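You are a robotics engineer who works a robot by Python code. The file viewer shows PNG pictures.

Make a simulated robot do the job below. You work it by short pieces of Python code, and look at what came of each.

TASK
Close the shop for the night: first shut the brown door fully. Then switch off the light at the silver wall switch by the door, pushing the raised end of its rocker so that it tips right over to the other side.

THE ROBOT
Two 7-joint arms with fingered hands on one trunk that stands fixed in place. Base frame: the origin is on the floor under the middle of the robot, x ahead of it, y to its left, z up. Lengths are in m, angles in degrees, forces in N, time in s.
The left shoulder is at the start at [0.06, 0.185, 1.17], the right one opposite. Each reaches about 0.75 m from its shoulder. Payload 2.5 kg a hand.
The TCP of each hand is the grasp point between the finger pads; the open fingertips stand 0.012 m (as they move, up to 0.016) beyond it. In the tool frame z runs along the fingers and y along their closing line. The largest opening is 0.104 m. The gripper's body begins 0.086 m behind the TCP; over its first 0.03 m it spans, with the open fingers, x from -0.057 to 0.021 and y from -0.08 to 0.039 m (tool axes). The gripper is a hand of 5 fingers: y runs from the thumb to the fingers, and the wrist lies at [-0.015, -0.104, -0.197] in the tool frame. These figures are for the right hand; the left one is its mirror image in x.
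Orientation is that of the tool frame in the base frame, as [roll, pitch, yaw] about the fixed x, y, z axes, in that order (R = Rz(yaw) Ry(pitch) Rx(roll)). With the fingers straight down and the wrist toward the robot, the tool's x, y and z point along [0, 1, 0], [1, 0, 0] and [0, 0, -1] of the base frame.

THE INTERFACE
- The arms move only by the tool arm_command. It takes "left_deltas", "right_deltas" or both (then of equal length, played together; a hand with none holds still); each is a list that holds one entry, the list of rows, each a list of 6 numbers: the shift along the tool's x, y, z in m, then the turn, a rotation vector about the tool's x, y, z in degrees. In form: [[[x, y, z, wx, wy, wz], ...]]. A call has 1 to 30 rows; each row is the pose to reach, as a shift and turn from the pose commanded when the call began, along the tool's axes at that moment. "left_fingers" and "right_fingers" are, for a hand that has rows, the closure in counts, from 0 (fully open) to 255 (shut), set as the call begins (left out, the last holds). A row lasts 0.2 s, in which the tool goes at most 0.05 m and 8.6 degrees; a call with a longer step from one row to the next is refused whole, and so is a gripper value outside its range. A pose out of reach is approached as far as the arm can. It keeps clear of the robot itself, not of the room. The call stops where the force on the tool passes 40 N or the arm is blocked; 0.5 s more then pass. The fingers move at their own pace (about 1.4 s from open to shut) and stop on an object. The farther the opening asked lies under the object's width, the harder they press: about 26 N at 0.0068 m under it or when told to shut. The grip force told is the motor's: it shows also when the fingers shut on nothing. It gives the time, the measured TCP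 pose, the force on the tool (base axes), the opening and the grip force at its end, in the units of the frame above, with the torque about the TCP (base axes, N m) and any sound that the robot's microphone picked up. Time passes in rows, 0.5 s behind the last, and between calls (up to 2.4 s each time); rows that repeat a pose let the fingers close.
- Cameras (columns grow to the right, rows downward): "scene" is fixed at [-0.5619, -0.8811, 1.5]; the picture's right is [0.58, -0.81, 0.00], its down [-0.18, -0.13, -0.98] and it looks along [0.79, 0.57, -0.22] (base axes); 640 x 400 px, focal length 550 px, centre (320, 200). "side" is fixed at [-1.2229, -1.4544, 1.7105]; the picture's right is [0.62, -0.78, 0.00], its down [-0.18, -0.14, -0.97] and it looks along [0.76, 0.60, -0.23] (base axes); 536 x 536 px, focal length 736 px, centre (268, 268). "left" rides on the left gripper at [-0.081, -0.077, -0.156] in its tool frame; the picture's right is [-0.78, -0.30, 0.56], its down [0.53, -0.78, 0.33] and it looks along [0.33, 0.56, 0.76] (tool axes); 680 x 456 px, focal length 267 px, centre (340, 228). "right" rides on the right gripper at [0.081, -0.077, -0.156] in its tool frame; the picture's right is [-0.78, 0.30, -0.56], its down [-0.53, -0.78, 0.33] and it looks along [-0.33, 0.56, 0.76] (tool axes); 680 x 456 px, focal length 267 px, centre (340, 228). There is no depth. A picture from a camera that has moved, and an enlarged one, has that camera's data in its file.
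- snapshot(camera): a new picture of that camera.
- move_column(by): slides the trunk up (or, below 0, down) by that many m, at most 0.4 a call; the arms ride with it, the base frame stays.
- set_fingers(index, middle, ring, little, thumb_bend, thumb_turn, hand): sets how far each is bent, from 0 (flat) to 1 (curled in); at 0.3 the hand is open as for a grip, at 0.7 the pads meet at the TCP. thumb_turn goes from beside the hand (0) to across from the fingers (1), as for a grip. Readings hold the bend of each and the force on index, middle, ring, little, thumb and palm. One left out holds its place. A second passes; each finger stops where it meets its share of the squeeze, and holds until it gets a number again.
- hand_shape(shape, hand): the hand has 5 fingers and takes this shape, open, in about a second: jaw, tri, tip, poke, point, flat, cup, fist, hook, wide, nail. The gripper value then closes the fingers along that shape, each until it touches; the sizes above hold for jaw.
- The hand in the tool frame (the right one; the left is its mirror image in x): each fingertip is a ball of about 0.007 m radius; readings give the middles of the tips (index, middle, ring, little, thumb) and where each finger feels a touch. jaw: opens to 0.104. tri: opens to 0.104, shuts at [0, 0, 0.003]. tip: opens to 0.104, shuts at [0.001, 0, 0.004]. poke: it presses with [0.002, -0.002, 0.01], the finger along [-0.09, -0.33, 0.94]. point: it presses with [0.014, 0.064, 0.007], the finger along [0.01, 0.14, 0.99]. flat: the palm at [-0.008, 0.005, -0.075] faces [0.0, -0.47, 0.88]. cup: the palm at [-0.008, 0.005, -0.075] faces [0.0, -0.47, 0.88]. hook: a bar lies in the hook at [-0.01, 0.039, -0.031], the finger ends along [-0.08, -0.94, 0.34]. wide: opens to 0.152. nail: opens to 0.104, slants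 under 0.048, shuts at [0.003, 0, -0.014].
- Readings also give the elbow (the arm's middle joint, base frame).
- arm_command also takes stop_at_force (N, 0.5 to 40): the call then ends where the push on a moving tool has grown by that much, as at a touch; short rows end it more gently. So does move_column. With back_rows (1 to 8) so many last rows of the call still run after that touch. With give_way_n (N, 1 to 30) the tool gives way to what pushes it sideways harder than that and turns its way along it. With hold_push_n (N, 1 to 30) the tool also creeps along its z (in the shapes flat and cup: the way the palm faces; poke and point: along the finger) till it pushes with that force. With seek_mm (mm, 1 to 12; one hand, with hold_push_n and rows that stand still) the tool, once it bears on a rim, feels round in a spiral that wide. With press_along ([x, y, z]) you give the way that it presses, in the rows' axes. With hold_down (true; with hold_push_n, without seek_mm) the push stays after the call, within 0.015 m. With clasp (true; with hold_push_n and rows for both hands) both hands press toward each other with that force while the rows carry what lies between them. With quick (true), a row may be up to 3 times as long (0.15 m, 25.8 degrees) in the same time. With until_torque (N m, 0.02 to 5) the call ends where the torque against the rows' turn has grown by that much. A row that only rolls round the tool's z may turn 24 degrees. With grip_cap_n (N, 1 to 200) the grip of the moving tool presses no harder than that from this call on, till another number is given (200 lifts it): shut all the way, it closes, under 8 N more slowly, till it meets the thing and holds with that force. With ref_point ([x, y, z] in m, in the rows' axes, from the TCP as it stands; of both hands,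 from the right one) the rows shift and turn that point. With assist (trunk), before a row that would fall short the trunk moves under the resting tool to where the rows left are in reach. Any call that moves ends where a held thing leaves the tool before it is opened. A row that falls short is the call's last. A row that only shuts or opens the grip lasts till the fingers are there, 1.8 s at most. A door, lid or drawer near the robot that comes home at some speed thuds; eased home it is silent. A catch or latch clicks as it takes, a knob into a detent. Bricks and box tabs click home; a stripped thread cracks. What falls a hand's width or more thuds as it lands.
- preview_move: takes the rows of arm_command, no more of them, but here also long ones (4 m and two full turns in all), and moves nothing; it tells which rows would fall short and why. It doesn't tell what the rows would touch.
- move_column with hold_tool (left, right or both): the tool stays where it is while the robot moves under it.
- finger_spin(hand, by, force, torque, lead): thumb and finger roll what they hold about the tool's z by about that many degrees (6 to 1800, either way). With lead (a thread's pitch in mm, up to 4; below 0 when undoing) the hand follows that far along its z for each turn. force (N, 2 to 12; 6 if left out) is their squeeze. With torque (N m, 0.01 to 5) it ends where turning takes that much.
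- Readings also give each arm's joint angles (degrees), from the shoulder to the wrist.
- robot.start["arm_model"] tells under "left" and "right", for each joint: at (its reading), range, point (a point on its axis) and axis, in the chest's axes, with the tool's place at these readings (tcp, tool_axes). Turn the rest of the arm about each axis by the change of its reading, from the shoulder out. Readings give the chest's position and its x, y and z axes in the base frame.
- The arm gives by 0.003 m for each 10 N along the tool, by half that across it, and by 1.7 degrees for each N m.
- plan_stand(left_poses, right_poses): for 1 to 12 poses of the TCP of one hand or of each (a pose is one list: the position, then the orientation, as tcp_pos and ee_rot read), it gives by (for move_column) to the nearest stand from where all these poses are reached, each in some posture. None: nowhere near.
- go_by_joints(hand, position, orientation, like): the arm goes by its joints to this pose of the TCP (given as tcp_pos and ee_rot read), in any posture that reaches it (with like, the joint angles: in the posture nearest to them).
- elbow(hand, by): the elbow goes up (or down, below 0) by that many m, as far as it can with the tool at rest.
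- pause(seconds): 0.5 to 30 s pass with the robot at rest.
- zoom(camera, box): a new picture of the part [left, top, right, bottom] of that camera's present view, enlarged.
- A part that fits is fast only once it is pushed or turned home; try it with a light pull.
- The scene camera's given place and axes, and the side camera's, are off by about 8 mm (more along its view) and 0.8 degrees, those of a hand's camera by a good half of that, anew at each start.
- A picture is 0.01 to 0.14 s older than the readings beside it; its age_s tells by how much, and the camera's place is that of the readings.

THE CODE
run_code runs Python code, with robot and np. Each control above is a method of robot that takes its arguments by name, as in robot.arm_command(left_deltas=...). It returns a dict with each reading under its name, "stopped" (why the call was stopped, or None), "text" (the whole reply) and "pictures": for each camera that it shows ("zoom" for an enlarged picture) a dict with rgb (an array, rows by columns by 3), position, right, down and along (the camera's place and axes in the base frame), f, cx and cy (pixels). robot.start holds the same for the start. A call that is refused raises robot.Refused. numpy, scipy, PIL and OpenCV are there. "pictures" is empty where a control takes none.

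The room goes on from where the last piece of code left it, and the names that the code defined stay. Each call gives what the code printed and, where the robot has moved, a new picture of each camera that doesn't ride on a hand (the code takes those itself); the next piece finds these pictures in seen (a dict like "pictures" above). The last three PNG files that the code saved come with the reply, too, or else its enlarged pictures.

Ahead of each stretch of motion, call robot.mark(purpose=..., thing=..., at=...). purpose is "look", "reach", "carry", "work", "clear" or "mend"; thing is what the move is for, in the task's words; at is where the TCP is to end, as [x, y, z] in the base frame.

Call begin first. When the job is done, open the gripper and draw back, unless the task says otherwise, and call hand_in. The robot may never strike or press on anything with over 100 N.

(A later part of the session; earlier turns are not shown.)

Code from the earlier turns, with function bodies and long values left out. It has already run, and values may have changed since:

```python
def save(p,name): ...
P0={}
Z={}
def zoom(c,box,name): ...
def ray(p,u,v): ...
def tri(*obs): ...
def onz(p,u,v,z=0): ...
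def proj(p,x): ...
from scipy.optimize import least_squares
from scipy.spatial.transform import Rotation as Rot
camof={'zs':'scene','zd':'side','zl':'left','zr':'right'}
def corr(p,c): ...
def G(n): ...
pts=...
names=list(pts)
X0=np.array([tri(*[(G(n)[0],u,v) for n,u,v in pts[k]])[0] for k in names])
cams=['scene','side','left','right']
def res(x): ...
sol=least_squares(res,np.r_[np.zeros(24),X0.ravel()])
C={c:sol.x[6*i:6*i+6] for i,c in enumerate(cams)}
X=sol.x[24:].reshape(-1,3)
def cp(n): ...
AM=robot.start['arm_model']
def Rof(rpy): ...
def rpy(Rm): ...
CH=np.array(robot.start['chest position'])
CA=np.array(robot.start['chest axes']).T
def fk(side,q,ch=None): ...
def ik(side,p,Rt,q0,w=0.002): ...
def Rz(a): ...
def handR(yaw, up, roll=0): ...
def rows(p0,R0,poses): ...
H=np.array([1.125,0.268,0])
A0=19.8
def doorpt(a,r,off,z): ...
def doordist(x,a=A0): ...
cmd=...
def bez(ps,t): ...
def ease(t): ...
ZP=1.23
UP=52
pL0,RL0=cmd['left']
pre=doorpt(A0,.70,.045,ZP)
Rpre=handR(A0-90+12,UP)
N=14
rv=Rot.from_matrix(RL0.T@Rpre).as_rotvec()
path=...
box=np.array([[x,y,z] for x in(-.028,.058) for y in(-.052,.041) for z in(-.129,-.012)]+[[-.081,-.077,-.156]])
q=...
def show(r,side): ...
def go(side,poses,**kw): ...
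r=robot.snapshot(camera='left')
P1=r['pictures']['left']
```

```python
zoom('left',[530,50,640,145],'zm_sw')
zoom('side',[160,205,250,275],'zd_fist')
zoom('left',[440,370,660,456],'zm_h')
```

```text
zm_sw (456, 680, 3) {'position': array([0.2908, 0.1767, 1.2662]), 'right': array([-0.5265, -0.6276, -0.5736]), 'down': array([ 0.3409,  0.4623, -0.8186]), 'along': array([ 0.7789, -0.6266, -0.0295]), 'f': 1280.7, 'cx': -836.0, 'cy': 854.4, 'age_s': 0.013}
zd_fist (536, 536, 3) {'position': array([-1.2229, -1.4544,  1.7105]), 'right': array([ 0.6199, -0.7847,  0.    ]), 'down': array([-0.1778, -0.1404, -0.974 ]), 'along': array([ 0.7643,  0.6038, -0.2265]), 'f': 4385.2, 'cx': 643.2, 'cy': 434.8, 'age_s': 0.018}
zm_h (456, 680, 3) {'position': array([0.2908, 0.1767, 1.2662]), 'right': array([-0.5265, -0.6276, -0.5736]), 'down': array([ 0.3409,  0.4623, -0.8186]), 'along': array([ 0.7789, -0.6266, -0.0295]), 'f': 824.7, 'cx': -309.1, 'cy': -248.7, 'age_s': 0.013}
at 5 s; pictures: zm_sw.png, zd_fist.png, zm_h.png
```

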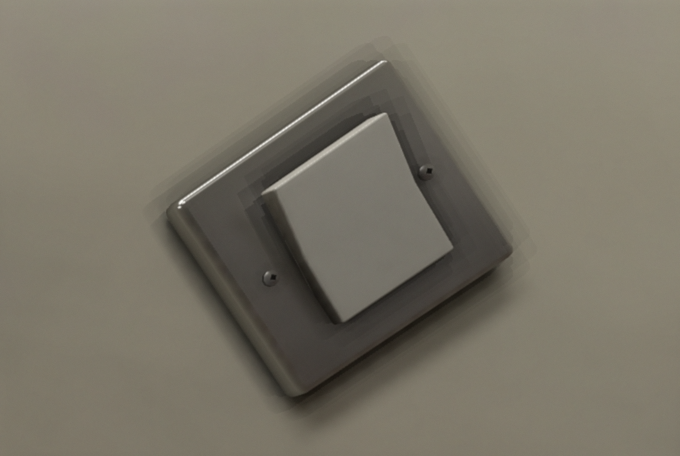

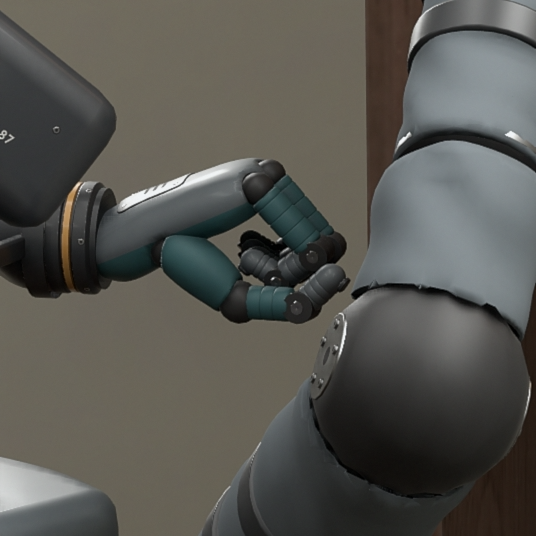

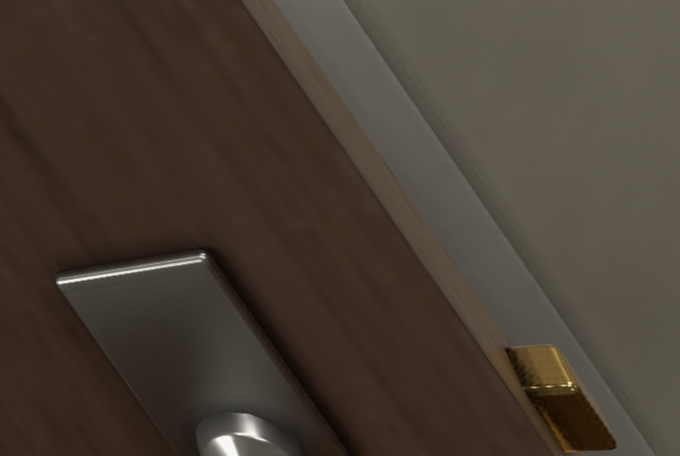

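```python
camof['zm']='left2'
P0['left2']=P1
pts['sw1'].append(('zm_sw',274,189));pts['sw2'].append(('zm_sw',387,112));pts['sw3'].append(('zm_sw',453,247));pts['screw'].append(('zm_sw',427,172))
pts['sw4']=[('zm_sw',343,322),('zs_sw',260,254),('zd_sw',210,306)]
pts['pl1']=[('zm_sw',178,206),('zs_sw',261,83),('zd_sw',215,143)]
pts['pl2']=[('zm_sw',384,61),('zs_sw',335,137),('zd_sw',260,192)]
names=list(pts);cams=['scene','side','left','right','left2']
X0=np.array([tri(*[(G(n)[0],u,v) for n,u,v in pts[k]])[0] for k in names])
def res(x):
    C={c:x[6*i:6*i+6] for i,c in enumerate(cams)};X=x[6*len(cams):].reshape(-1,3);r=[]
    for c in cams:
        s=1 if c in('scene','side') else .55
        r+=list(C[c][:3]/(.006*s))+list(C[c][3:]/np.radians(.6*s))
    # same mounting error for both views of the left camera
    def loc(c):
        p=P0[c];M=np.array([p['right'],p['down'],p['along']]);return np.r_[M@C[c][:3]/.0015,M@C[c][3:]/np.radians(.15)]
    r+=list(loc('left')-loc('left2'))
    if 'left3' in cams: r+=list(loc('left')-loc('left3'))
    for k,xx in zip(names,X):
        for n,u,v in pts[k]:
            p,c=G(n);r+=list((proj(corr(p,C[c]),xx)-[u,v])/max(1.5,p['f']/P0[c]['f']*0.5))
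    r.append(X[names.index('cas1')][2]/.01);r.append((X[names.index('dbo')][2]-.01)/.01)
    r.append((X[names.index('elb')][2]-X[names.index('elb2')][2])/.002)
    r.append((X[names.index('sw1')][2]-X[names.index('sw2')][2])/.001)
    r+=list((X[names.index('platetop')]-X[names.index('platebot')])[:2]/.001)
    return np.array(r)
def solve():
    global C,X,names
    names=list(pts)
    X0=np.array([tri(*[(G(n)[0],u,v) for n,u,v in pts[k]])[0] for k in names])
    sol=least_squares(res,np.r_[np.zeros(6*len(cams)),X0.ravel()])
    C={c:sol.x[6*i:6*i+6] for i,c in enumerate(cams)};X=sol.x[6*len(cams):].reshape(-1,3)
    print(sol.cost)
    for c in cams:print(c,C[c][:3].round(4),np.degrees(C[c][3:]).round(2))
    for k,x in zip(names,X):print(k,x.round(4),'n',round(x@nw,4),'s',round(x@sw,4))
nw=np.array([1,-1,0])/2**.5;sw=np.array([1,1,0])/2**.5
solve()
print('room plate top',onz(cp('zm_h'),57,278,X[names.index('platetop')][2]),onz(cp('zm_h'),204,254,X[names.index('platetop')][2]))
# push path: door angle per row
RP=.705;FR=.018
def pushpose(a):
    k=np.clip((a-17.6)/(40-17.6),0,1)
    return doorpt(a,RP-.005*(1-k),FR,ZP),handR(a-90+14.2-10*k,UP-5*k)
v=np.r_[.006,.008,.008,.008,.009,.011,.014,.017,[.019]*6,.018,.017,.016,.014,.013,.012,.010,.009,.008,.007,.006,.005]
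angs=17.6+np.degrees(np.cumsum(v)/RP);print(len(v),angs.round(1))
push=[pushpose(a) for a in angs]
print(pushpose(17.6)[0],cmd['left'][0],push[-1][0],pushpose(45)[0])
print(robot.preview_move(left_deltas=rows(*cmd['left'],push+[pushpose(45),pushpose(46.5)]))['text'])
```

```text
19.340785798531737
scene [ 0.0019 -0.0026  0.003 ] [ 0.02 -0.46  0.19]
side [ 0.0006  0.0023 -0.0008] [-0.49  0.11  0.26]
left [-0.0012 -0.0001  0.0011] [-0.06 -0.06 -0.26]
right [ 0.0004 -0.0007 -0.0008] [0.07 0.28 0.19]
left2 [-0.001   0.0012 -0.0006] [ 0.08 -0.14 -0.19]
bolt [ 0.3846 -0.0171  0.9994] n 0.284 s 0.2599
elb [ 0.4806 -0.0625  1.0199] n 0.3841 s 0.2956
elb2 [0.4299 0.0812 1.0218] n 0.2466 s 0.3614
rose [ 0.4613 -0.0197  1.0169] n 0.3401 s 0.3123
platetop [ 0.4417 -0.0207  1.0774] n 0.327 s 0.2977
platetop2 [ 0.4773 -0.0081  1.0781] n 0.3432 s 0.3317
platebot [ 0.442  -0.021   0.9311] n 0.3274 s 0.2977
dbo [ 0.397  -0.0339  0.0103] n 0.3047 s 0.2568
cas1 [ 0.5503 -0.2816 -0.0017] n 0.5882 s 0.19
sw1 [ 0.3541 -0.465   1.2184] n 0.5792 s -0.0784
sw2 [ 0.3231 -0.4965  1.2183] n 0.5796 s -0.1226
sw3 [ 0.3279 -0.5006  1.1641] n 0.5858 s -0.1221
screw [ 0.3237 -0.51    1.1915] n 0.5895 s -0.1317
sw4 [ 0.3587 -0.4701  1.164 ] n 0.586 s -0.0788
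pl1 [ 0.3767 -0.4587  1.2327] n 0.5907 s -0.058
pl2 [ 0.3181 -0.5179  1.233 ] n 0.5911 s -0.1413
room plate top [0.4679 0.0352 1.0774] [0.43   0.0213 1.0774]
26 [18.1 18.7 19.4 20.  20.8 21.7 22.8 24.2 25.7 27.3 28.8 30.4 31.9 33.4
 34.9 36.3 37.6 38.7 39.8 40.8 41.6 42.3 43.  43.5 44.  44.4]
[0.45232387 0.07349851 1.23      ] [0.45114026 0.07322309 1.23      ] [ 0.60886468 -0.21257604  1.23      ] [ 0.6137618  -0.21778236  1.23      ]
every row is in reach
left fingertips at the last pose, as now bent (base frame): [[0.587, -0.205, 1.267], [0.596, -0.192, 1.265], [0.601, -0.177, 1.266], [0.607, -0.166, 1.27], [0.611, -0.244, 1.258]]
at 5 s; pictures: scene, side
```

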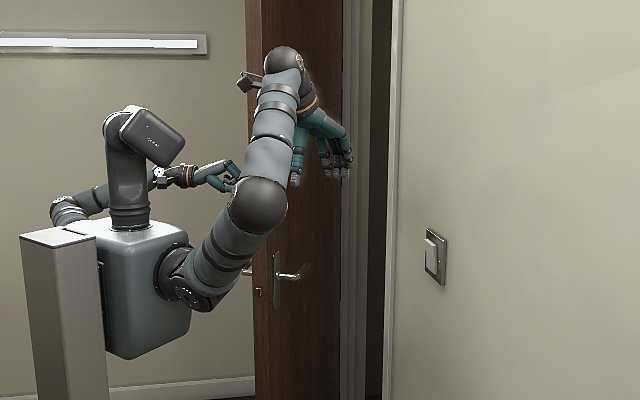

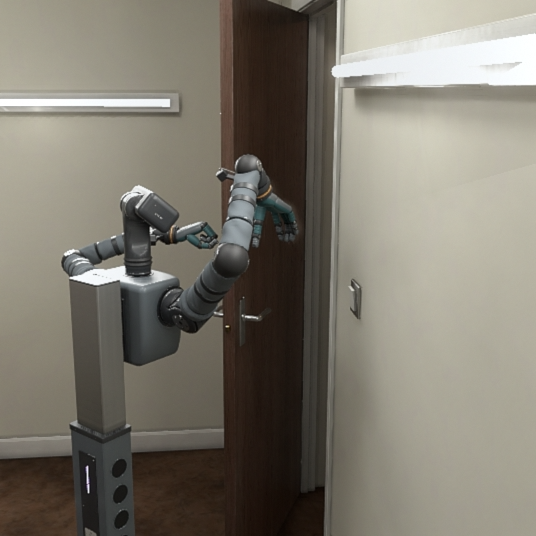

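```python
v=np.r_[.007,.008,.008,.008,.009,.011,.014,.017,[.019]*5,.018,.017,.016,.014,.013,.011,.009,.007,.005]
angs=17.6+np.degrees(np.cumsum(v)/RP);print(angs.round(1))
push=[pushpose(a) for a in angs]
robot.mark(purpose='work',thing='brown door',at=[float(x) for x in pushpose(45)[0]])
r=go('left',push)
r=robot.snapshot(camera='left');P2=r['pictures']['left'];save(P2,'l.png')
```

```text
[18.2 18.8 19.5 20.1 20.9 21.7 22.9 24.3 25.8 27.4 28.9 30.4 32.  33.4
 34.8 36.1 37.3 38.3 39.2 39.9 40.5 40.9]
stopped None
time_s: 10.8
left_tcp_pos: [0.5797, -0.179, 1.2301]
left_ee_rot: [133.1, 0.1, 44.8]
left_force: [-0.6, 0.3, -0.6]
left_torque: [-0.02, -0.03, 0.03]
left_finger_gap: 0.0002
left_gripper_force: 0.1
left_shape: fist
left_bend: [1.0, 1.0, 1.0, 1.0, 0.86, 0.85]
left_finger forces: [0.0, 0.0, 0.0, 0.1, 0.1, 0.0]
left_fingertips: [[-0.0061, -0.005, -0.0585], [0.0099, -0.0063, -0.0562], [0.0258, -0.0103, -0.0617], [0.0371, -0.0091, -0.0675], [-0.02, 0.0177, -0.0206]]
left_joint angles: [103.6, 9.4, -83.6, 74.9, 48.4, -28.2, 51.5]
left_elbow: [0.3233, 0.2092, 1.234]
left joints allow a turn about the tool's z of: [10.0, -80.0]
trunk travel left (down, up): [-0.725, 0.125]
chest position: [0.0026, -0.0023, 1.1689]
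chest axes: [[1.0, 0.0, -0.0028], [0.0, 1.0, 0.0018], [0.0028, -0.0018, 1.0]]
at 11 s; pictures: scene, side, l.png
```

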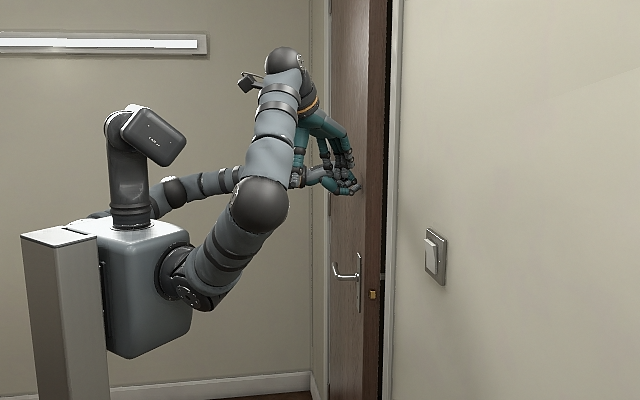

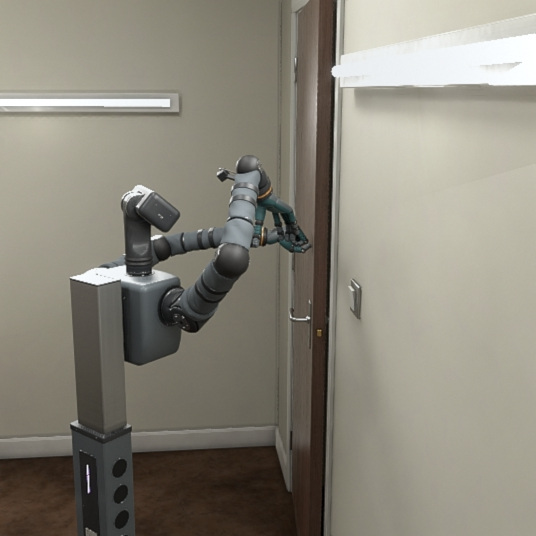

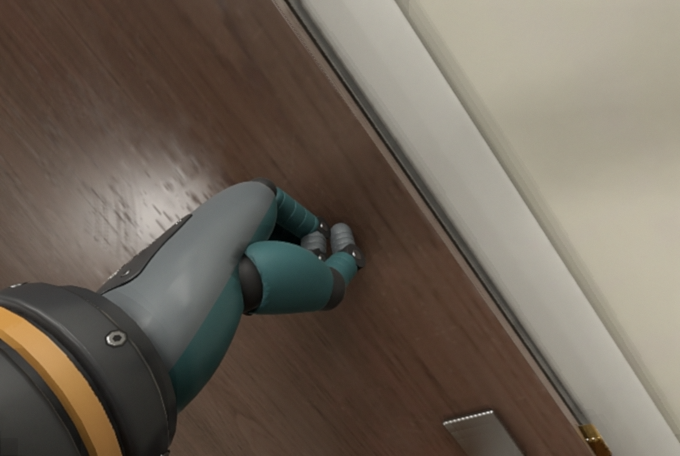

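```python
zoom('scene',[320,240,420,330],'zs_b2')
zoom('side',[280,290,360,370],'zd_b2')
zoom('scene',[300,140,400,220],'zs_f2')
```

```text
zs_b2 (400, 640, 3) {'position': array([-0.5619, -0.8811,  1.5   ]), 'right': array([ 0.5826, -0.8128,  0.    ]), 'down': array([-0.1751, -0.1255, -0.9765]), 'along': array([ 0.7937,  0.5689, -0.2154]), 'f': 2442.2, 'cx': 97.8, 'cy': -177.8, 'age_s': 0.036}
zd_b2 (536, 536, 3) {'position': array([-1.2229, -1.4544,  1.7105]), 'right': array([ 0.6199, -0.7847,  0.    ]), 'down': array([-0.1778, -0.1404, -0.974 ]), 'along': array([ 0.7643,  0.6038, -0.2265]), 'f': 4933.4, 'cx': -80.4, 'cy': -147.4, 'age_s': 0.019}
zs_f2 (400, 640, 3) {'position': array([-0.5619, -0.8811,  1.5   ]), 'right': array([ 0.5826, -0.8128,  0.    ]), 'down': array([-0.1751, -0.1255, -0.9765]), 'along': array([ 0.7937,  0.5689, -0.2154]), 'f': 2747.5, 'cx': 170.0, 'cy': 300.0, 'age_s': 0.036}
at 11 s; pictures: zs_b2.png, zd_b2.png, zs_f2.png
```

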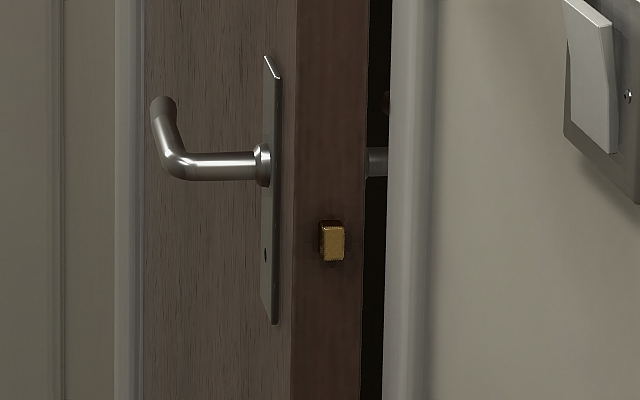

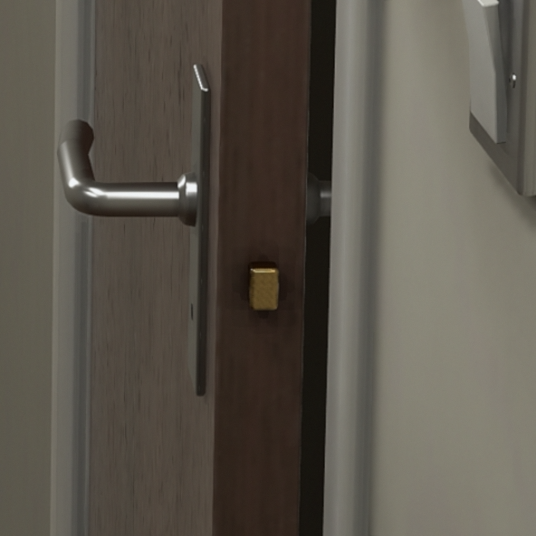

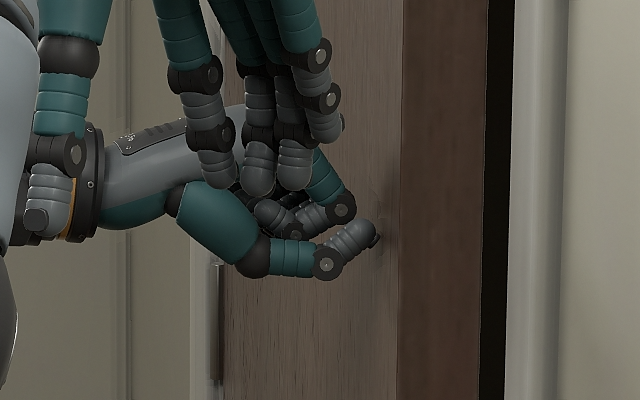

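```python
def pushpose2(a):
    k=np.clip((a-40.9)/3,0,1)
    return doorpt(a,RP,FR,ZP),handR(a-90+4.2-3*k,UP-5-4*k)
angs=np.arange(41.25,47.01,.35)
r=go('left',[pushpose2(a) for a in angs],stop_at_force=22)
print(np.array(r['left_tcp_pos'])@nw)
r=robot.snapshot(camera='left');P3=r['pictures']['left'];save(P3,'l.png')
zoom('scene',[320,240,420,330],'zs_b3');
```

```text
stopped stopped in row 13 (left hand): the force on the tool changed by as much as was asked; the commanded pose now lies on the row's line, as far along as the tool got
time_s: 14.0
left_tcp_pos: [0.6059, -0.2093, 1.236]
left_ee_rot: [136.2, -0.1, 45.3]
left_force: [-12.8, 11.6, -0.9]
left_torque: [-0.22, -0.28, -0.28]
left_finger_gap: 0.0002
left_gripper_force: 0.1
left_shape: fist
left_bend: [1.0, 1.0, 1.0, 1.0, 0.85, 0.85]
left_finger forces: [0.0, 0.1, 0.0, 0.1, 17.3, 0.0]
left_fingertips: [[-0.0061, -0.005, -0.0585], [0.0099, -0.0063, -0.0562], [0.0258, -0.0103, -0.0617], [0.0371, -0.0091, -0.0675], [-0.0189, 0.0149, -0.018]]
left_touch: [-, -, -, -, [-0.0157, 0.0205, -0.011]]
left_joint angles: [106.6, -3.5, -86.4, 52.2, 70.4, -24.8, 31.0]
left_elbow: [0.3171, 0.1499, 1.2442]
left joints allow a turn about the tool's z of: [0.0, 0.0]
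trunk travel left (down, up): [-0.725, 0.125]
chest position: [0.0001, 0.0015, 1.1696]
chest axes: [[1.0, -0.0001, 0.0006], [0.0001, 1.0, -0.0012], [-0.0006, 0.0012, 1.0]]
stopped in row 13 (left hand): the force on the tool changed by as much as was asked; the commanded pose now lies on the row's line, as far along as the tool got
0.5764334480232735
zs_b3 (400, 640, 3) {'position': array([-0.5619, -0.8811,  1.5   ]), 'right': array([ 0.5826, -0.8128,  0.    ]), 'down': array([-0.1751, -0.1255, -0.9765]), 'along': array([ 0.7937,  0.5689, -0.2154]), 'f': 2442.2, 'cx': 97.8, 'cy': -177.8, 'age_s': 0.035}
at 14 s; pictures: scene, side, l.png, zs_b3.png
```

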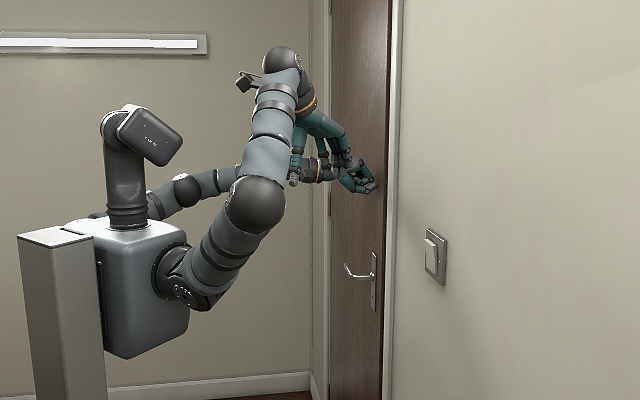

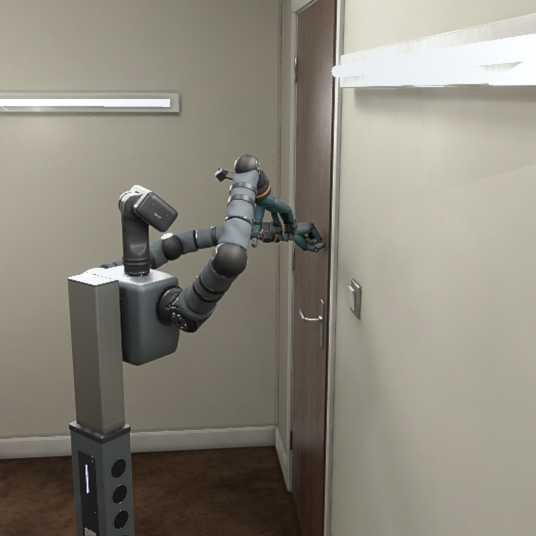

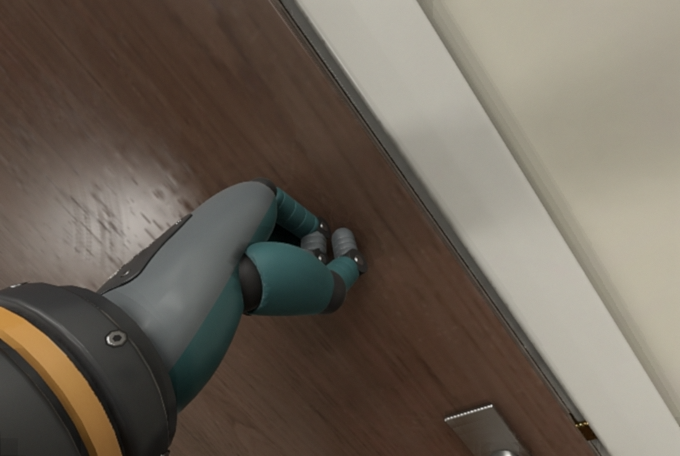

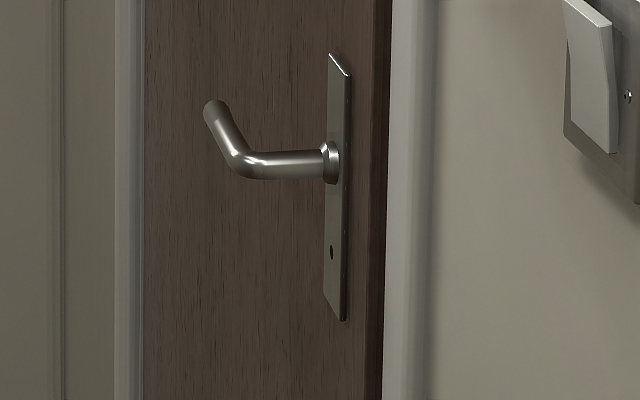

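```python
zoom('left',[530,380,640,456],'zm_b3')
zoom('side',[280,290,360,370],'zd_b3')
zoom('side',[270,0,360,100],'zd_t3');
```

```text
zm_b3 (456, 680, 3) {'position': array([ 0.433 , -0.1513,  1.2934]), 'right': array([-0.4228, -0.6719, -0.6081]), 'down': array([ 0.143,  0.613, -0.777]), 'along': array([ 0.8949, -0.4155, -0.1631]), 'f': 1600.8, 'cx': -1130.0, 'cy': -912.0, 'age_s': 0.046}
zd_b3 (536, 536, 3) {'position': array([-1.2229, -1.4544,  1.7105]), 'right': array([ 0.6199, -0.7847,  0.    ]), 'down': array([-0.1778, -0.1404, -0.974 ]), 'along': array([ 0.7643,  0.6038, -0.2265]), 'f': 4933.4, 'cx': -80.4, 'cy': -147.4, 'age_s': 0.017}
zd_t3 (536, 536, 3) {'position': array([-1.2229, -1.4544,  1.7105]), 'right': array([ 0.6199, -0.7847,  0.    ]), 'down': array([-0.1778, -0.1404, -0.974 ]), 'along': array([ 0.7643,  0.6038, -0.2265]), 'f': 3946.7, 'cx': 16.1, 'cy': 1436.5, 'age_s': 0.017}
at 14 s; pictures: zm_b3.png, zd_b3.png, zd_t3.png
```

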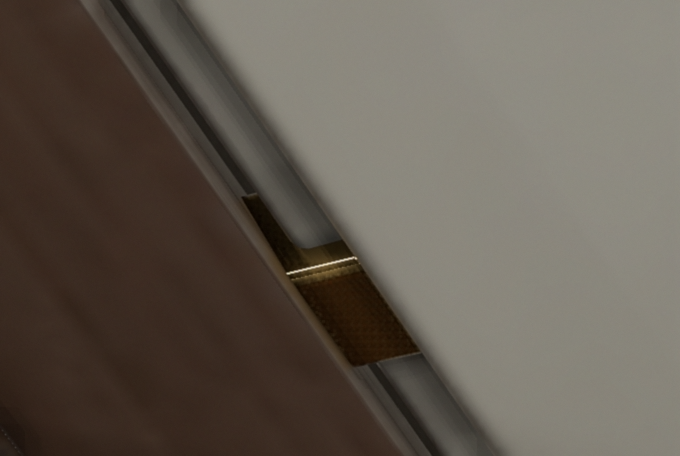

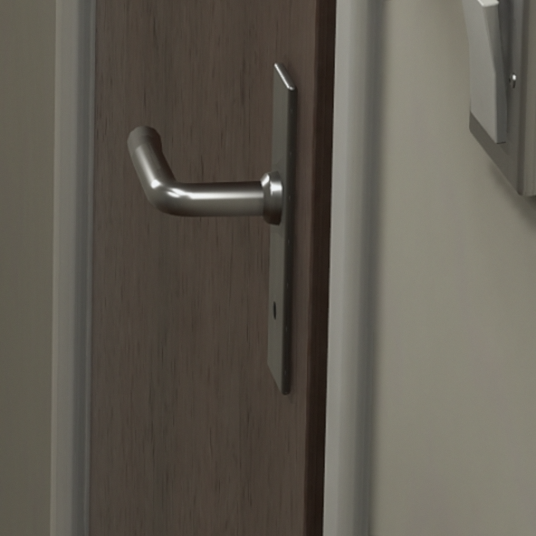

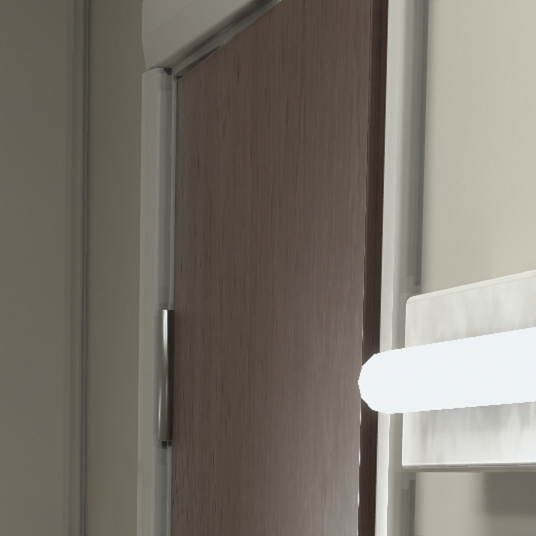

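```python
p0,R0=cmd['left']
r=go('left',[(p0+nw*d,R0) for d in np.arange(.003,.0361,.003)],stop_at_force=17)
print(np.array(r['left_tcp_pos'])@nw)
zoom('scene',[320,240,420,330],'zs_b4');zoom('left',[530,380,640,456],'zm_b4');
```

```text
stopped stopped in row 5 (left hand): the force on the tool changed by as much as was asked; the commanded pose now lies on the row's line, as far along as the tool got
time_s: 15.6
left_tcp_pos: [0.6104, -0.2121, 1.2314]
left_ee_rot: [135.9, -0.4, 45.3]
left_force: [-18.4, 18.0, -7.1]
left_torque: [-0.3, -0.47, -0.39]
left_finger_gap: 0.0002
left_gripper_force: 0.1
left_shape: fist
left_bend: [1.0, 1.0, 1.0, 1.0, 0.83, 0.85]
left_finger forces: [0.1, 0.0, 0.0, 0.1, 25.2, 0.0]
left_fingertips: [[-0.0061, -0.005, -0.0585], [0.0099, -0.0063, -0.0562], [0.0258, -0.0103, -0.0617], [0.0371, -0.0091, -0.0675], [-0.0204, 0.0176, -0.019]]
left_touch: [-, -, -, -, [-0.0157, 0.024, -0.0108]]
left_joint angles: [105.9, -5.2, -86.1, 49.3, 71.6, -24.0, 28.3]
left_elbow: [0.3164, 0.1421, 1.2439]
left joints allow a turn about the tool's z of: [0.0, 0.0]
trunk travel left (down, up): [-0.725, 0.125]
chest position: [-0.0014, 0.003, 1.1696]
chest axes: [[1.0, -0.0002, 0.0016], [0.0002, 1.0, -0.0028], [-0.0016, 0.0028, 1.0]]
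stopped in row 5 (left hand): the force on the tool changed by as much as was asked; the commanded pose now lies on the row's line, as far along as the tool got
0.5815953275259353
zs_b4 (400, 640, 3) {'position': array([-0.5619, -0.8811,  1.5   ]), 'right': array([ 0.5826, -0.8128,  0.    ]), 'down': array([-0.1751, -0.1255, -0.9765]), 'along': array([ 0.7937,  0.5689, -0.2154]), 'f': 2442.2, 'cx': 97.8, 'cy': -177.8, 'age_s': 0.027}
zm_b4 (456, 680, 3) {'position': array([ 0.4359, -0.1536,  1.2892]), 'right': array([-0.4191, -0.6702, -0.6125]), 'down': array([ 0.149 ,  0.6146, -0.7746]), 'along': array([ 0.8956, -0.4158, -0.1577]), 'f': 1600.8, 'cx': -1130.0, 'cy': -912.0, 'age_s': 0.038}
at 16 s; pictures: scene, side, zs_b4.png, zm_b4.png
```

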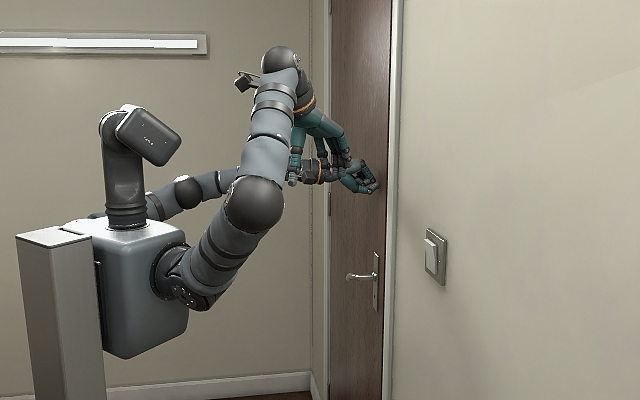

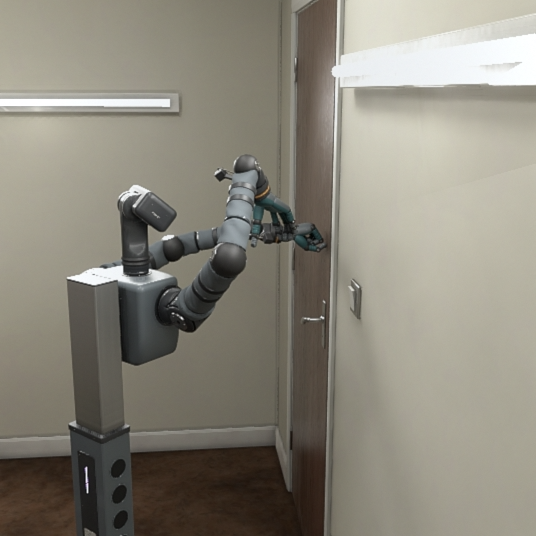

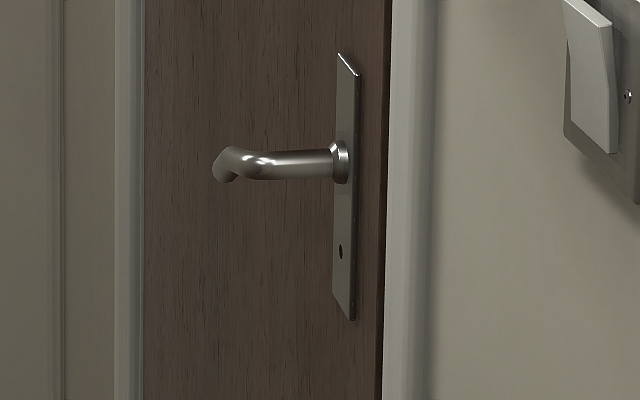

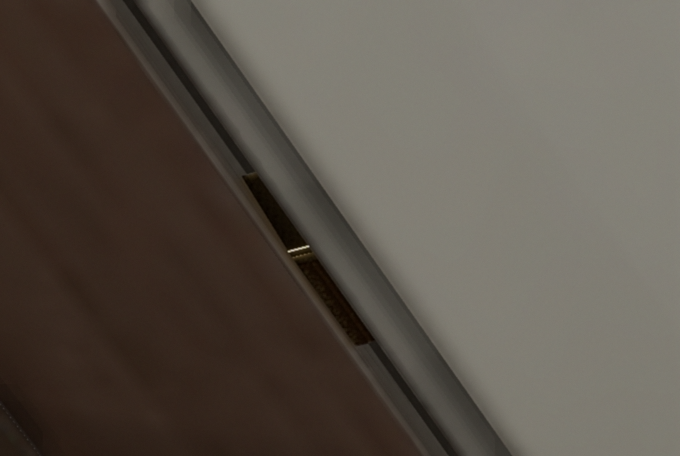

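```python
p0,R0=cmd['left']
r=go('left',[(p0+nw*d,R0) for d in np.arange(.002,.0281,.002)],stop_at_force=13)
print(np.array(r['left_tcp_pos'])@nw)
zoom('scene',[320,240,420,330],'zs_b5');zoom('left',[530,380,640,456],'zm_b5');
```

```text
stopped stopped in row 5 (left hand): the force on the tool changed by as much as was asked; the commanded pose now lies on the row's line, as far along as the tool got
time_s: 17.0
left_tcp_pos: [0.6119, -0.2128, 1.2303]
left_ee_rot: [135.4, -0.8, 44.3]
left_force: [-21.6, 20.6, -7.6]
left_torque: [-0.38, -0.64, -0.51]
left_finger_gap: 0.0002
left_gripper_force: 0.1
left_shape: fist
left_bend: [1.0, 1.0, 1.0, 1.0, 0.85, 0.85]
left_finger forces: [0.0, 0.1, 0.1, 0.0, 29.6, 0.0]
left_fingertips: [[-0.0061, -0.005, -0.0585], [0.0099, -0.0063, -0.0562], [0.0258, -0.0103, -0.0617], [0.0371, -0.0091, -0.0675], [-0.0189, 0.0183, -0.0196]]
left_touch: [-, -, -, -, [-0.0158, 0.0251, -0.013]]
left_joint angles: [105.0, -5.9, -85.5, 47.7, 74.3, -23.0, 23.8]
left_elbow: [0.3203, 0.1376, 1.24]
left joints allow a turn about the tool's z of: [0.0, 0.0]
trunk travel left (down, up): [-0.725, 0.125]
chest position: [-0.0027, 0.0029, 1.1697]
chest axes: [[1.0, -0.0002, 0.0021], [0.0002, 1.0, -0.0034], [-0.0021, 0.0034, 1.0]]
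stopped in row 5 (left hand): the force on the tool changed by as much as was asked; the commanded pose now lies on the row's line, as far along as the tool got
0.5831509624445457
zs_b5 (400, 640, 3) {'position': array([-0.5619, -0.8811,  1.5   ]), 'right': array([ 0.5826, -0.8128,  0.    ]), 'down': array([-0.1751, -0.1255, -0.9765]), 'along': array([ 0.7937,  0.5689, -0.2154]), 'f': 2442.2, 'cx': 97.8, 'cy': -177.8, 'age_s': 0.037}
zm_b5 (456, 680, 3) {'position': array([ 0.4376, -0.1531,  1.286 ]), 'right': array([-0.4232, -0.664 , -0.6164]), 'down': array([ 0.1672,  0.6114, -0.7734]), 'along': array([ 0.8904, -0.4305, -0.1477]), 'f': 1600.8, 'cx': -1130.0, 'cy': -912.0, 'age_s': 0.015}
at 17 s; pictures: scene, side, zs_b5.png, zm_b5.png
```

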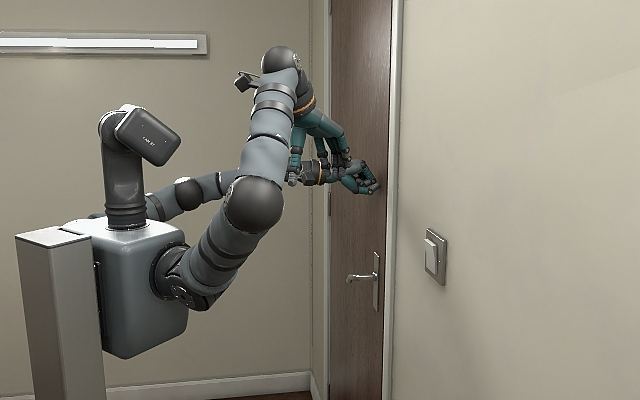

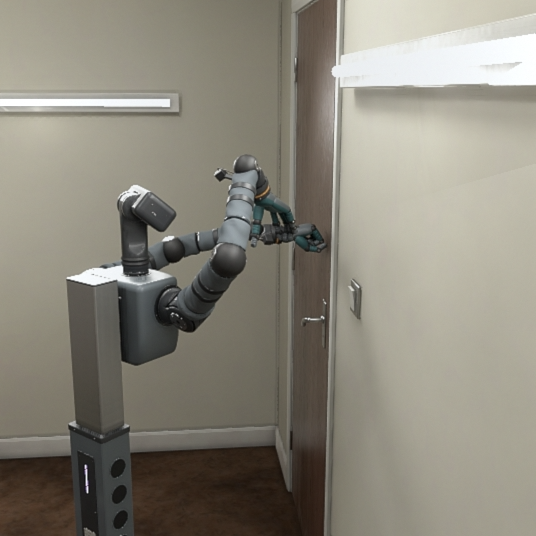

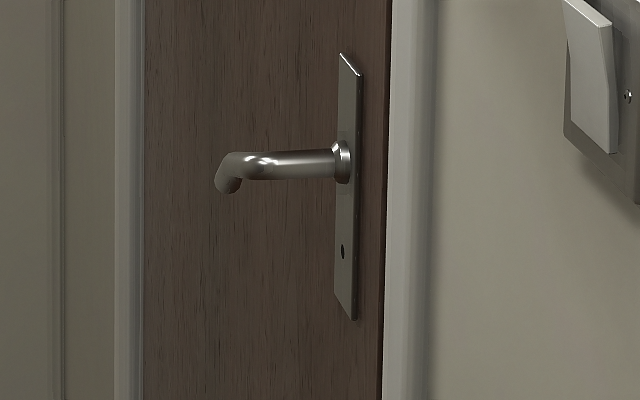

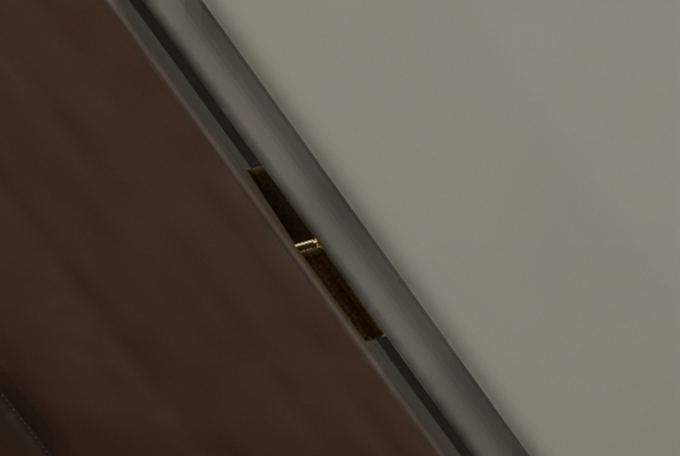

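```python
cmd['left']=(pushpose2(45.4)[0]+nw*(0.597-pushpose2(45.4)[0]@nw),pushpose2(45.4)[1])
p0,R0=cmd['left'];print(p0,rpy(R0))
def W(n,s,z): return nw*n+sw*s+np.array([0,0,z])
UPG=60
Rg=handR(-46,UPG);grip=W(.527,.33,1.02);preg=grip-Rg[:,2]*.06
back=[(p0-nw*d,R0) for d in(.005,.011,.018,.027)]
N=10;rv=Rot.from_matrix(R0.T@Rg).as_rotvec()
def eo(t): return 0.35*t+0.65*(3*t*t-2*t**3)
down=[(bez([back[-1][0],back[-1][0]-nw*.07,preg-Rg[:,2]*.03+[0,0,.04],preg],eo(t)),R0@Rot.from_rotvec(rv*eo(t)).as_matrix()) for t in np.arange(1,N+1)/N]
for p,_ in back+down:print(round(p@nw,3),round(p@sw,3),round(p[2],3))
piv=W(.527,.265,1.02)
def turned(a,push=0,g=None,Rg_=None,ax=None,pv=None):
    g=grip if g is None else g;Rg_=Rg if Rg_ is None else Rg_;ax=nw if ax is None else ax;pv=piv if pv is None else pv
    Rt=Rot.from_rotvec(-ax*np.radians(a)).as_matrix()
    return pv+Rt@(g-pv)+ax*push,Rt@Rg_
print(turned(35)[0]-grip)
print(robot.preview_move(left_deltas=rows(p0,R0,back+down+[(grip,Rg),turned(12),turned(24),turned(38),turned(38,.035)]))['text'])
```

```text
[ 0.62005576 -0.22422974  1.23      ] [137.    0.   46.6]
0.592 0.28 1.23
0.586 0.28 1.23
0.579 0.28 1.23
0.57 0.28 1.23
0.559 0.28 1.229
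0.542 0.283 1.223
0.523 0.288 1.21
0.503 0.296 1.189
0.487 0.306 1.161
0.475 0.315 1.13
0.469 0.323 1.1
0.469 0.328 1.076
0.472 0.331 1.059
0.475 0.331 1.05
[-0.00831212 -0.00831212 -0.03728247]
every row is in reach
left fingertips at the last pose, as now bent (base frame): [[0.595, -0.124, 1.002], [0.603, -0.116, 0.991], [0.608, -0.104, 0.981], [0.614, -0.093, 0.976], [0.618, -0.163, 1.012]]
at 17 s; pictures: scene, side
```

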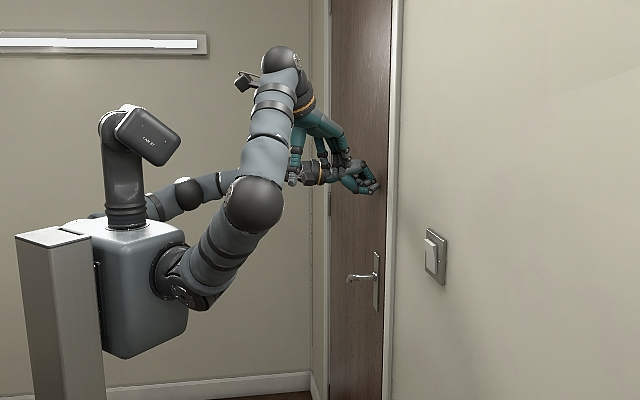

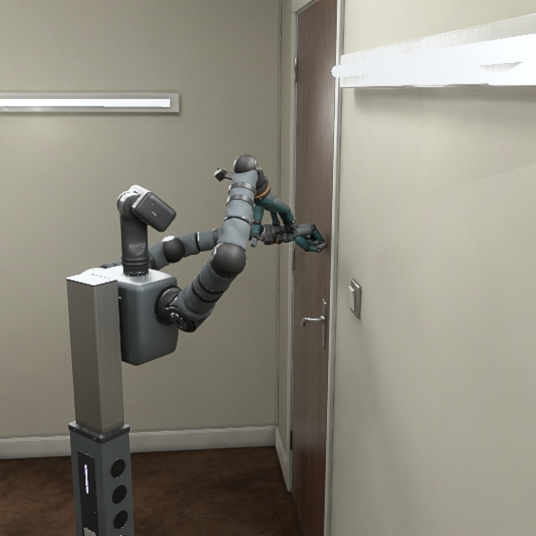

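```python
preg=grip-Rg[:,2]*.075
down=[(bez([back[-1][0],back[-1][0]-nw*.07,preg-Rg[:,2]*.02+[0,0,.04],preg],eo(t)),R0@Rot.from_rotvec(rv*eo(t)).as_matrix()) for t in np.arange(1,N+1)/N]
robot.mark(purpose='reach',thing='handle of the brown door',at=[float(x) for x in grip])
r=go('left',back+down)
print(preg,rpy(Rg))
r=robot.snapshot(camera='left');P4=r['pictures']['left'];save(P4,'l.png')
zoom('scene',[320,240,420,330],'zs_b6');zoom('side',[280,290,360,370],'zd_b6');
```

```text
stopped None
time_s: 20.3
left_tcp_pos: [0.566, -0.0875, 1.0569]
left_ee_rot: [119.1, -0.5, 42.5]
left_force: [0.4, -0.1, 0.5]
left_torque: [-0.03, 0.01, 0.03]
left_finger_gap: 0.0002
left_gripper_force: 0.1
left_shape: fist
left_bend: [1.0, 1.0, 1.0, 1.0, 0.85, 0.84]
left_finger forces: [0.0, 0.0, 0.0, 0.0, 0.0, 0.1]
left_fingertips: [[-0.0061, -0.005, -0.0585], [0.0099, -0.0063, -0.0562], [0.0258, -0.0103, -0.0617], [0.0371, -0.0091, -0.0675], [-0.0201, 0.0177, -0.0192]]
left_joint angles: [52.4, 25.4, -59.3, 93.3, -4.1, -8.1, 58.8]
left_elbow: [0.2655, 0.2863, 1.0179]
left joints allow a turn about the tool's z of: [290.0, -70.0]
trunk travel left (down, up): [-0.725, 0.125]
chest position: [0.0033, -0.0011, 1.1639]
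chest axes: [[1.0, 0.0, -0.0026], [0.0, 1.0, 0.0012], [0.0026, -0.0012, 1.0]]
heard: thud
[ 0.56087113 -0.09257755  1.0575    ] [ 1.20000000e+02 -1.27222187e-14  4.40000000e+01]
zs_b6 (400, 640, 3) {'position': array([-0.5619, -0.8811,  1.5   ]), 'right': array([ 0.5826, -0.8128,  0.    ]), 'down': array([-0.1751, -0.1255, -0.9765]), 'along': array([ 0.7937,  0.5689, -0.2154]), 'f': 2442.2, 'cx': 97.8, 'cy': -177.8, 'age_s': 0.038}
zd_b6 (536, 536, 3) {'position': array([-1.2229, -1.4544,  1.7105]), 'right': array([ 0.6199, -0.7847,  0.    ]), 'down': array([-0.1778, -0.1404, -0.974 ]), 'along': array([ 0.7643,  0.6038, -0.2265]), 'f': 4933.4, 'cx': -80.4, 'cy': -147.4, 'age_s': 0.021}
at 20 s; pictures: scene, side, l.png, zs_b6.png, zd_b6.png
```

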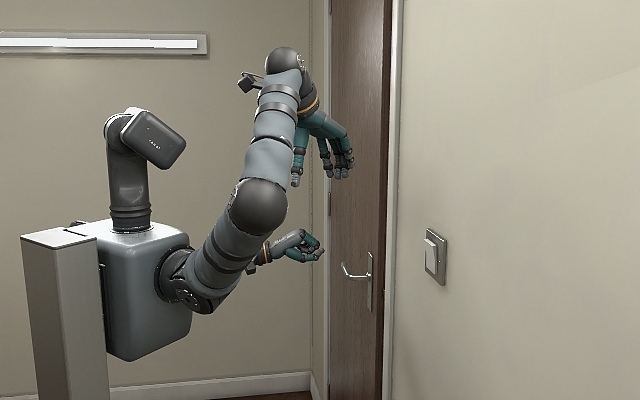

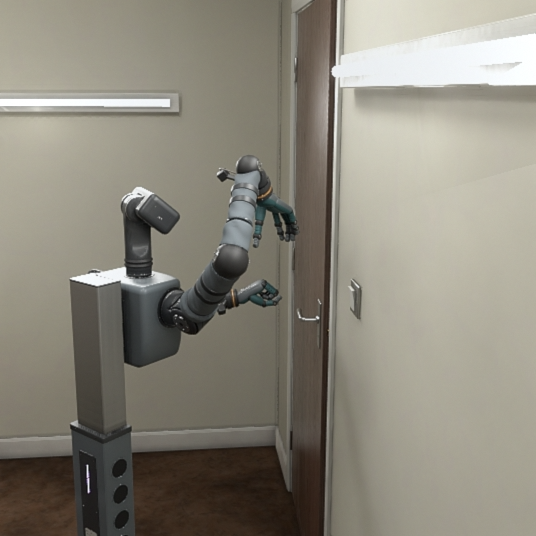

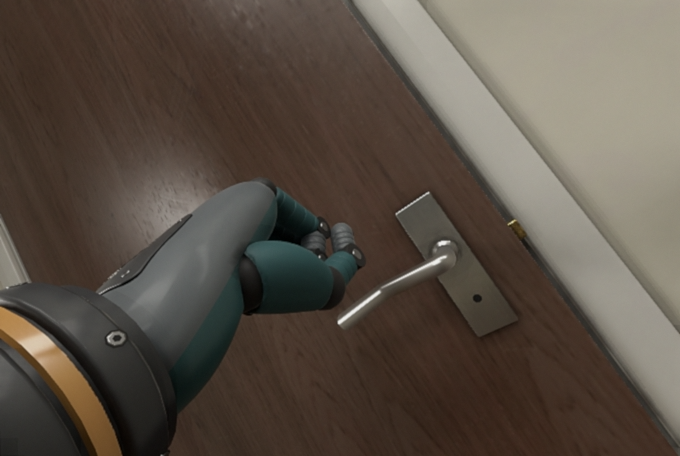

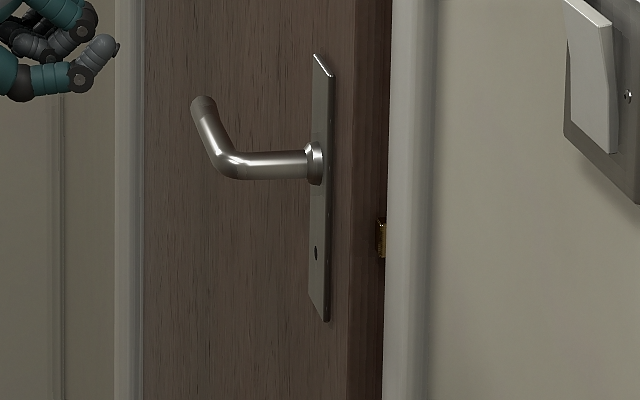

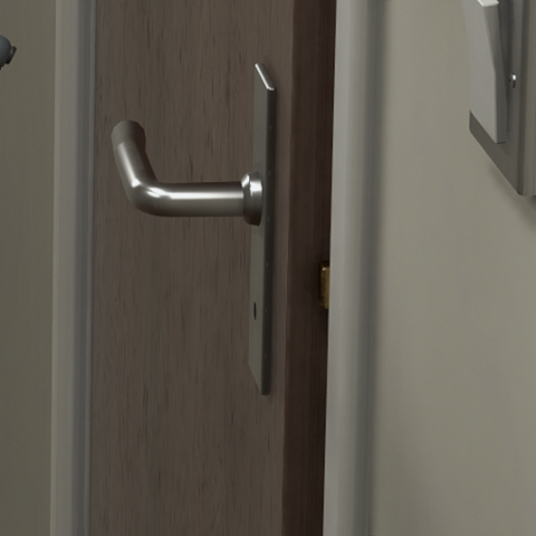

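```python
cmd['left']=(np.array(r['left_tcp_pos']),Rof(r['left_ee_rot'])) if 'left_tcp_pos' in r else None
print(cmd['left'])
zoom('left',[320,180,540,350],'zn_h');
```

```text
None
zn_h (456, 680, 3) {'position': array([ 0.3891, -0.0136,  1.0649]), 'right': array([-0.3389, -0.7731, -0.5361]), 'down': array([ 0.3407,  0.4303, -0.8359]), 'along': array([ 0.8769, -0.4659,  0.1177]), 'f': 715.7, 'cx': 98.6, 'cy': 128.8, 'age_s': 0.016}
at 20 s; pictures: zn_h.png
```

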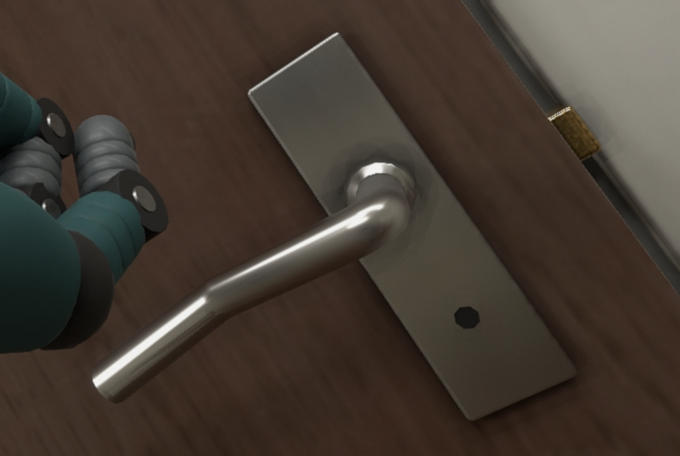

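```python
cmd['left']=(np.array([0.566,-0.0875,1.0569]),Rof([119.1,-0.5,42.5]))
camof['zn']='left3';P0['left3']=P4;cams=['scene','side','left','right','left2','left3']
pts['key']=[('zn_h',467,317),('zs_b6',315,254),('zd_b6',254,311)]
pts['ptl']=[('zn_h',249,94),('zs_b6',314,54),('zd_b6',256,65)]
pts['ptr']=[('zn_h',337,35),('zs_b6',330,76),('zd_b6',269,89)]
pts['pbr']=[('zn_h',575,375),('zs_b6',325,321),('zd_b6',263,394)]
pts['tip']=[('zn_h',107,388),('zs_b6',202,105),('zd_b6',127,132)]
pts['bend']=[('zn_h',383,219),('zs_b6',229,165),('zd_b6',149,199)]
pts['rose2']=[('zn_h',381,193),('zs_b6',313,164),('zd_b6',251,199)]
solve()
zl=X[names.index('rose2')][2]
for n_ in (.515,.52,.525):
    o,d=ray(cp('zn_h'),215,303);x=o+d*(n_-o@nw)/(d@nw);print('kink',x@nw,x@sw,x[2])
```

```text
23.15809951524403
scene [ 0.0016 -0.0024  0.0047] [-0.12 -0.48  0.15]
side [ 0.0011  0.0026 -0.0007] [-0.67 -0.02  0.29]
left [-0.0009 -0.0009  0.0019] [-0.09 -0.1  -0.27]
right [ 0.0009 -0.0015 -0.0007] [0.04 0.25 0.16]
left2 [-0.0016  0.0011  0.0001] [ 0.03 -0.15 -0.2 ]
left3 [-0.0023  0.0013 -0.0003] [ 0.11 -0.17 -0.18]
bolt [ 0.3859 -0.018   0.9988] n 0.2856 s 0.2601
elb [ 0.482  -0.0636  1.0196] n 0.3858 s 0.2958
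elb2 [0.4313 0.0803 1.0213] n 0.2481 s 0.3618
rose [ 0.4628 -0.0207  1.0164] n 0.3418 s 0.3126
platetop [ 0.4431 -0.0217  1.077 ] n 0.3286 s 0.298
platetop2 [ 0.4787 -0.009   1.0777] n 0.3449 s 0.3321
platebot [ 0.4434 -0.0221  0.9305] n 0.3292 s 0.298
dbo [ 0.3986 -0.0356  0.0102] n 0.3071 s 0.2567
cas1 [ 0.5519 -0.2835 -0.0017] n 0.5907 s 0.1898
sw1 [ 0.3534 -0.4666  1.2197] n 0.5798 s -0.08
sw2 [ 0.3224 -0.4981  1.2196] n 0.5802 s -0.1243
sw3 [ 0.3272 -0.5023  1.1654] n 0.5865 s -0.1238
screw [ 0.323  -0.5116  1.1929] n 0.5902 s -0.1333
sw4 [ 0.3581 -0.4718  1.1652] n 0.5868 s -0.0804
pl1 [ 0.376  -0.4602  1.234 ] n 0.5913 s -0.0595
pl2 [ 0.3173 -0.5194  1.2343] n 0.5917 s -0.1429
key [ 0.5952 -0.2106  0.965 ] n 0.5698 s 0.2719
ptl [ 0.6103 -0.1974  1.078 ] n 0.5711 s 0.2919
ptr [ 0.5815 -0.2248  1.078 ] n 0.5702 s 0.2522
pbr [ 0.5828 -0.2253  0.9303] n 0.5714 s 0.2528
tip [ 0.6478 -0.0966  1.0154] n 0.5264 s 0.3898
bend [ 0.5609 -0.1726  1.0201] n 0.5186 s 0.2746
rose2 [ 0.5931 -0.2086  1.0196] n 0.5669 s 0.2718
kink 0.515 0.3340273321478285 1.0241687182918557
kink 0.5199999999999999 0.33551393983711547 1.023299974051146
kink 0.525 0.3370005475264025 1.0224312298104359
at 20 s; pictures: none, as the robot has not moved
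```

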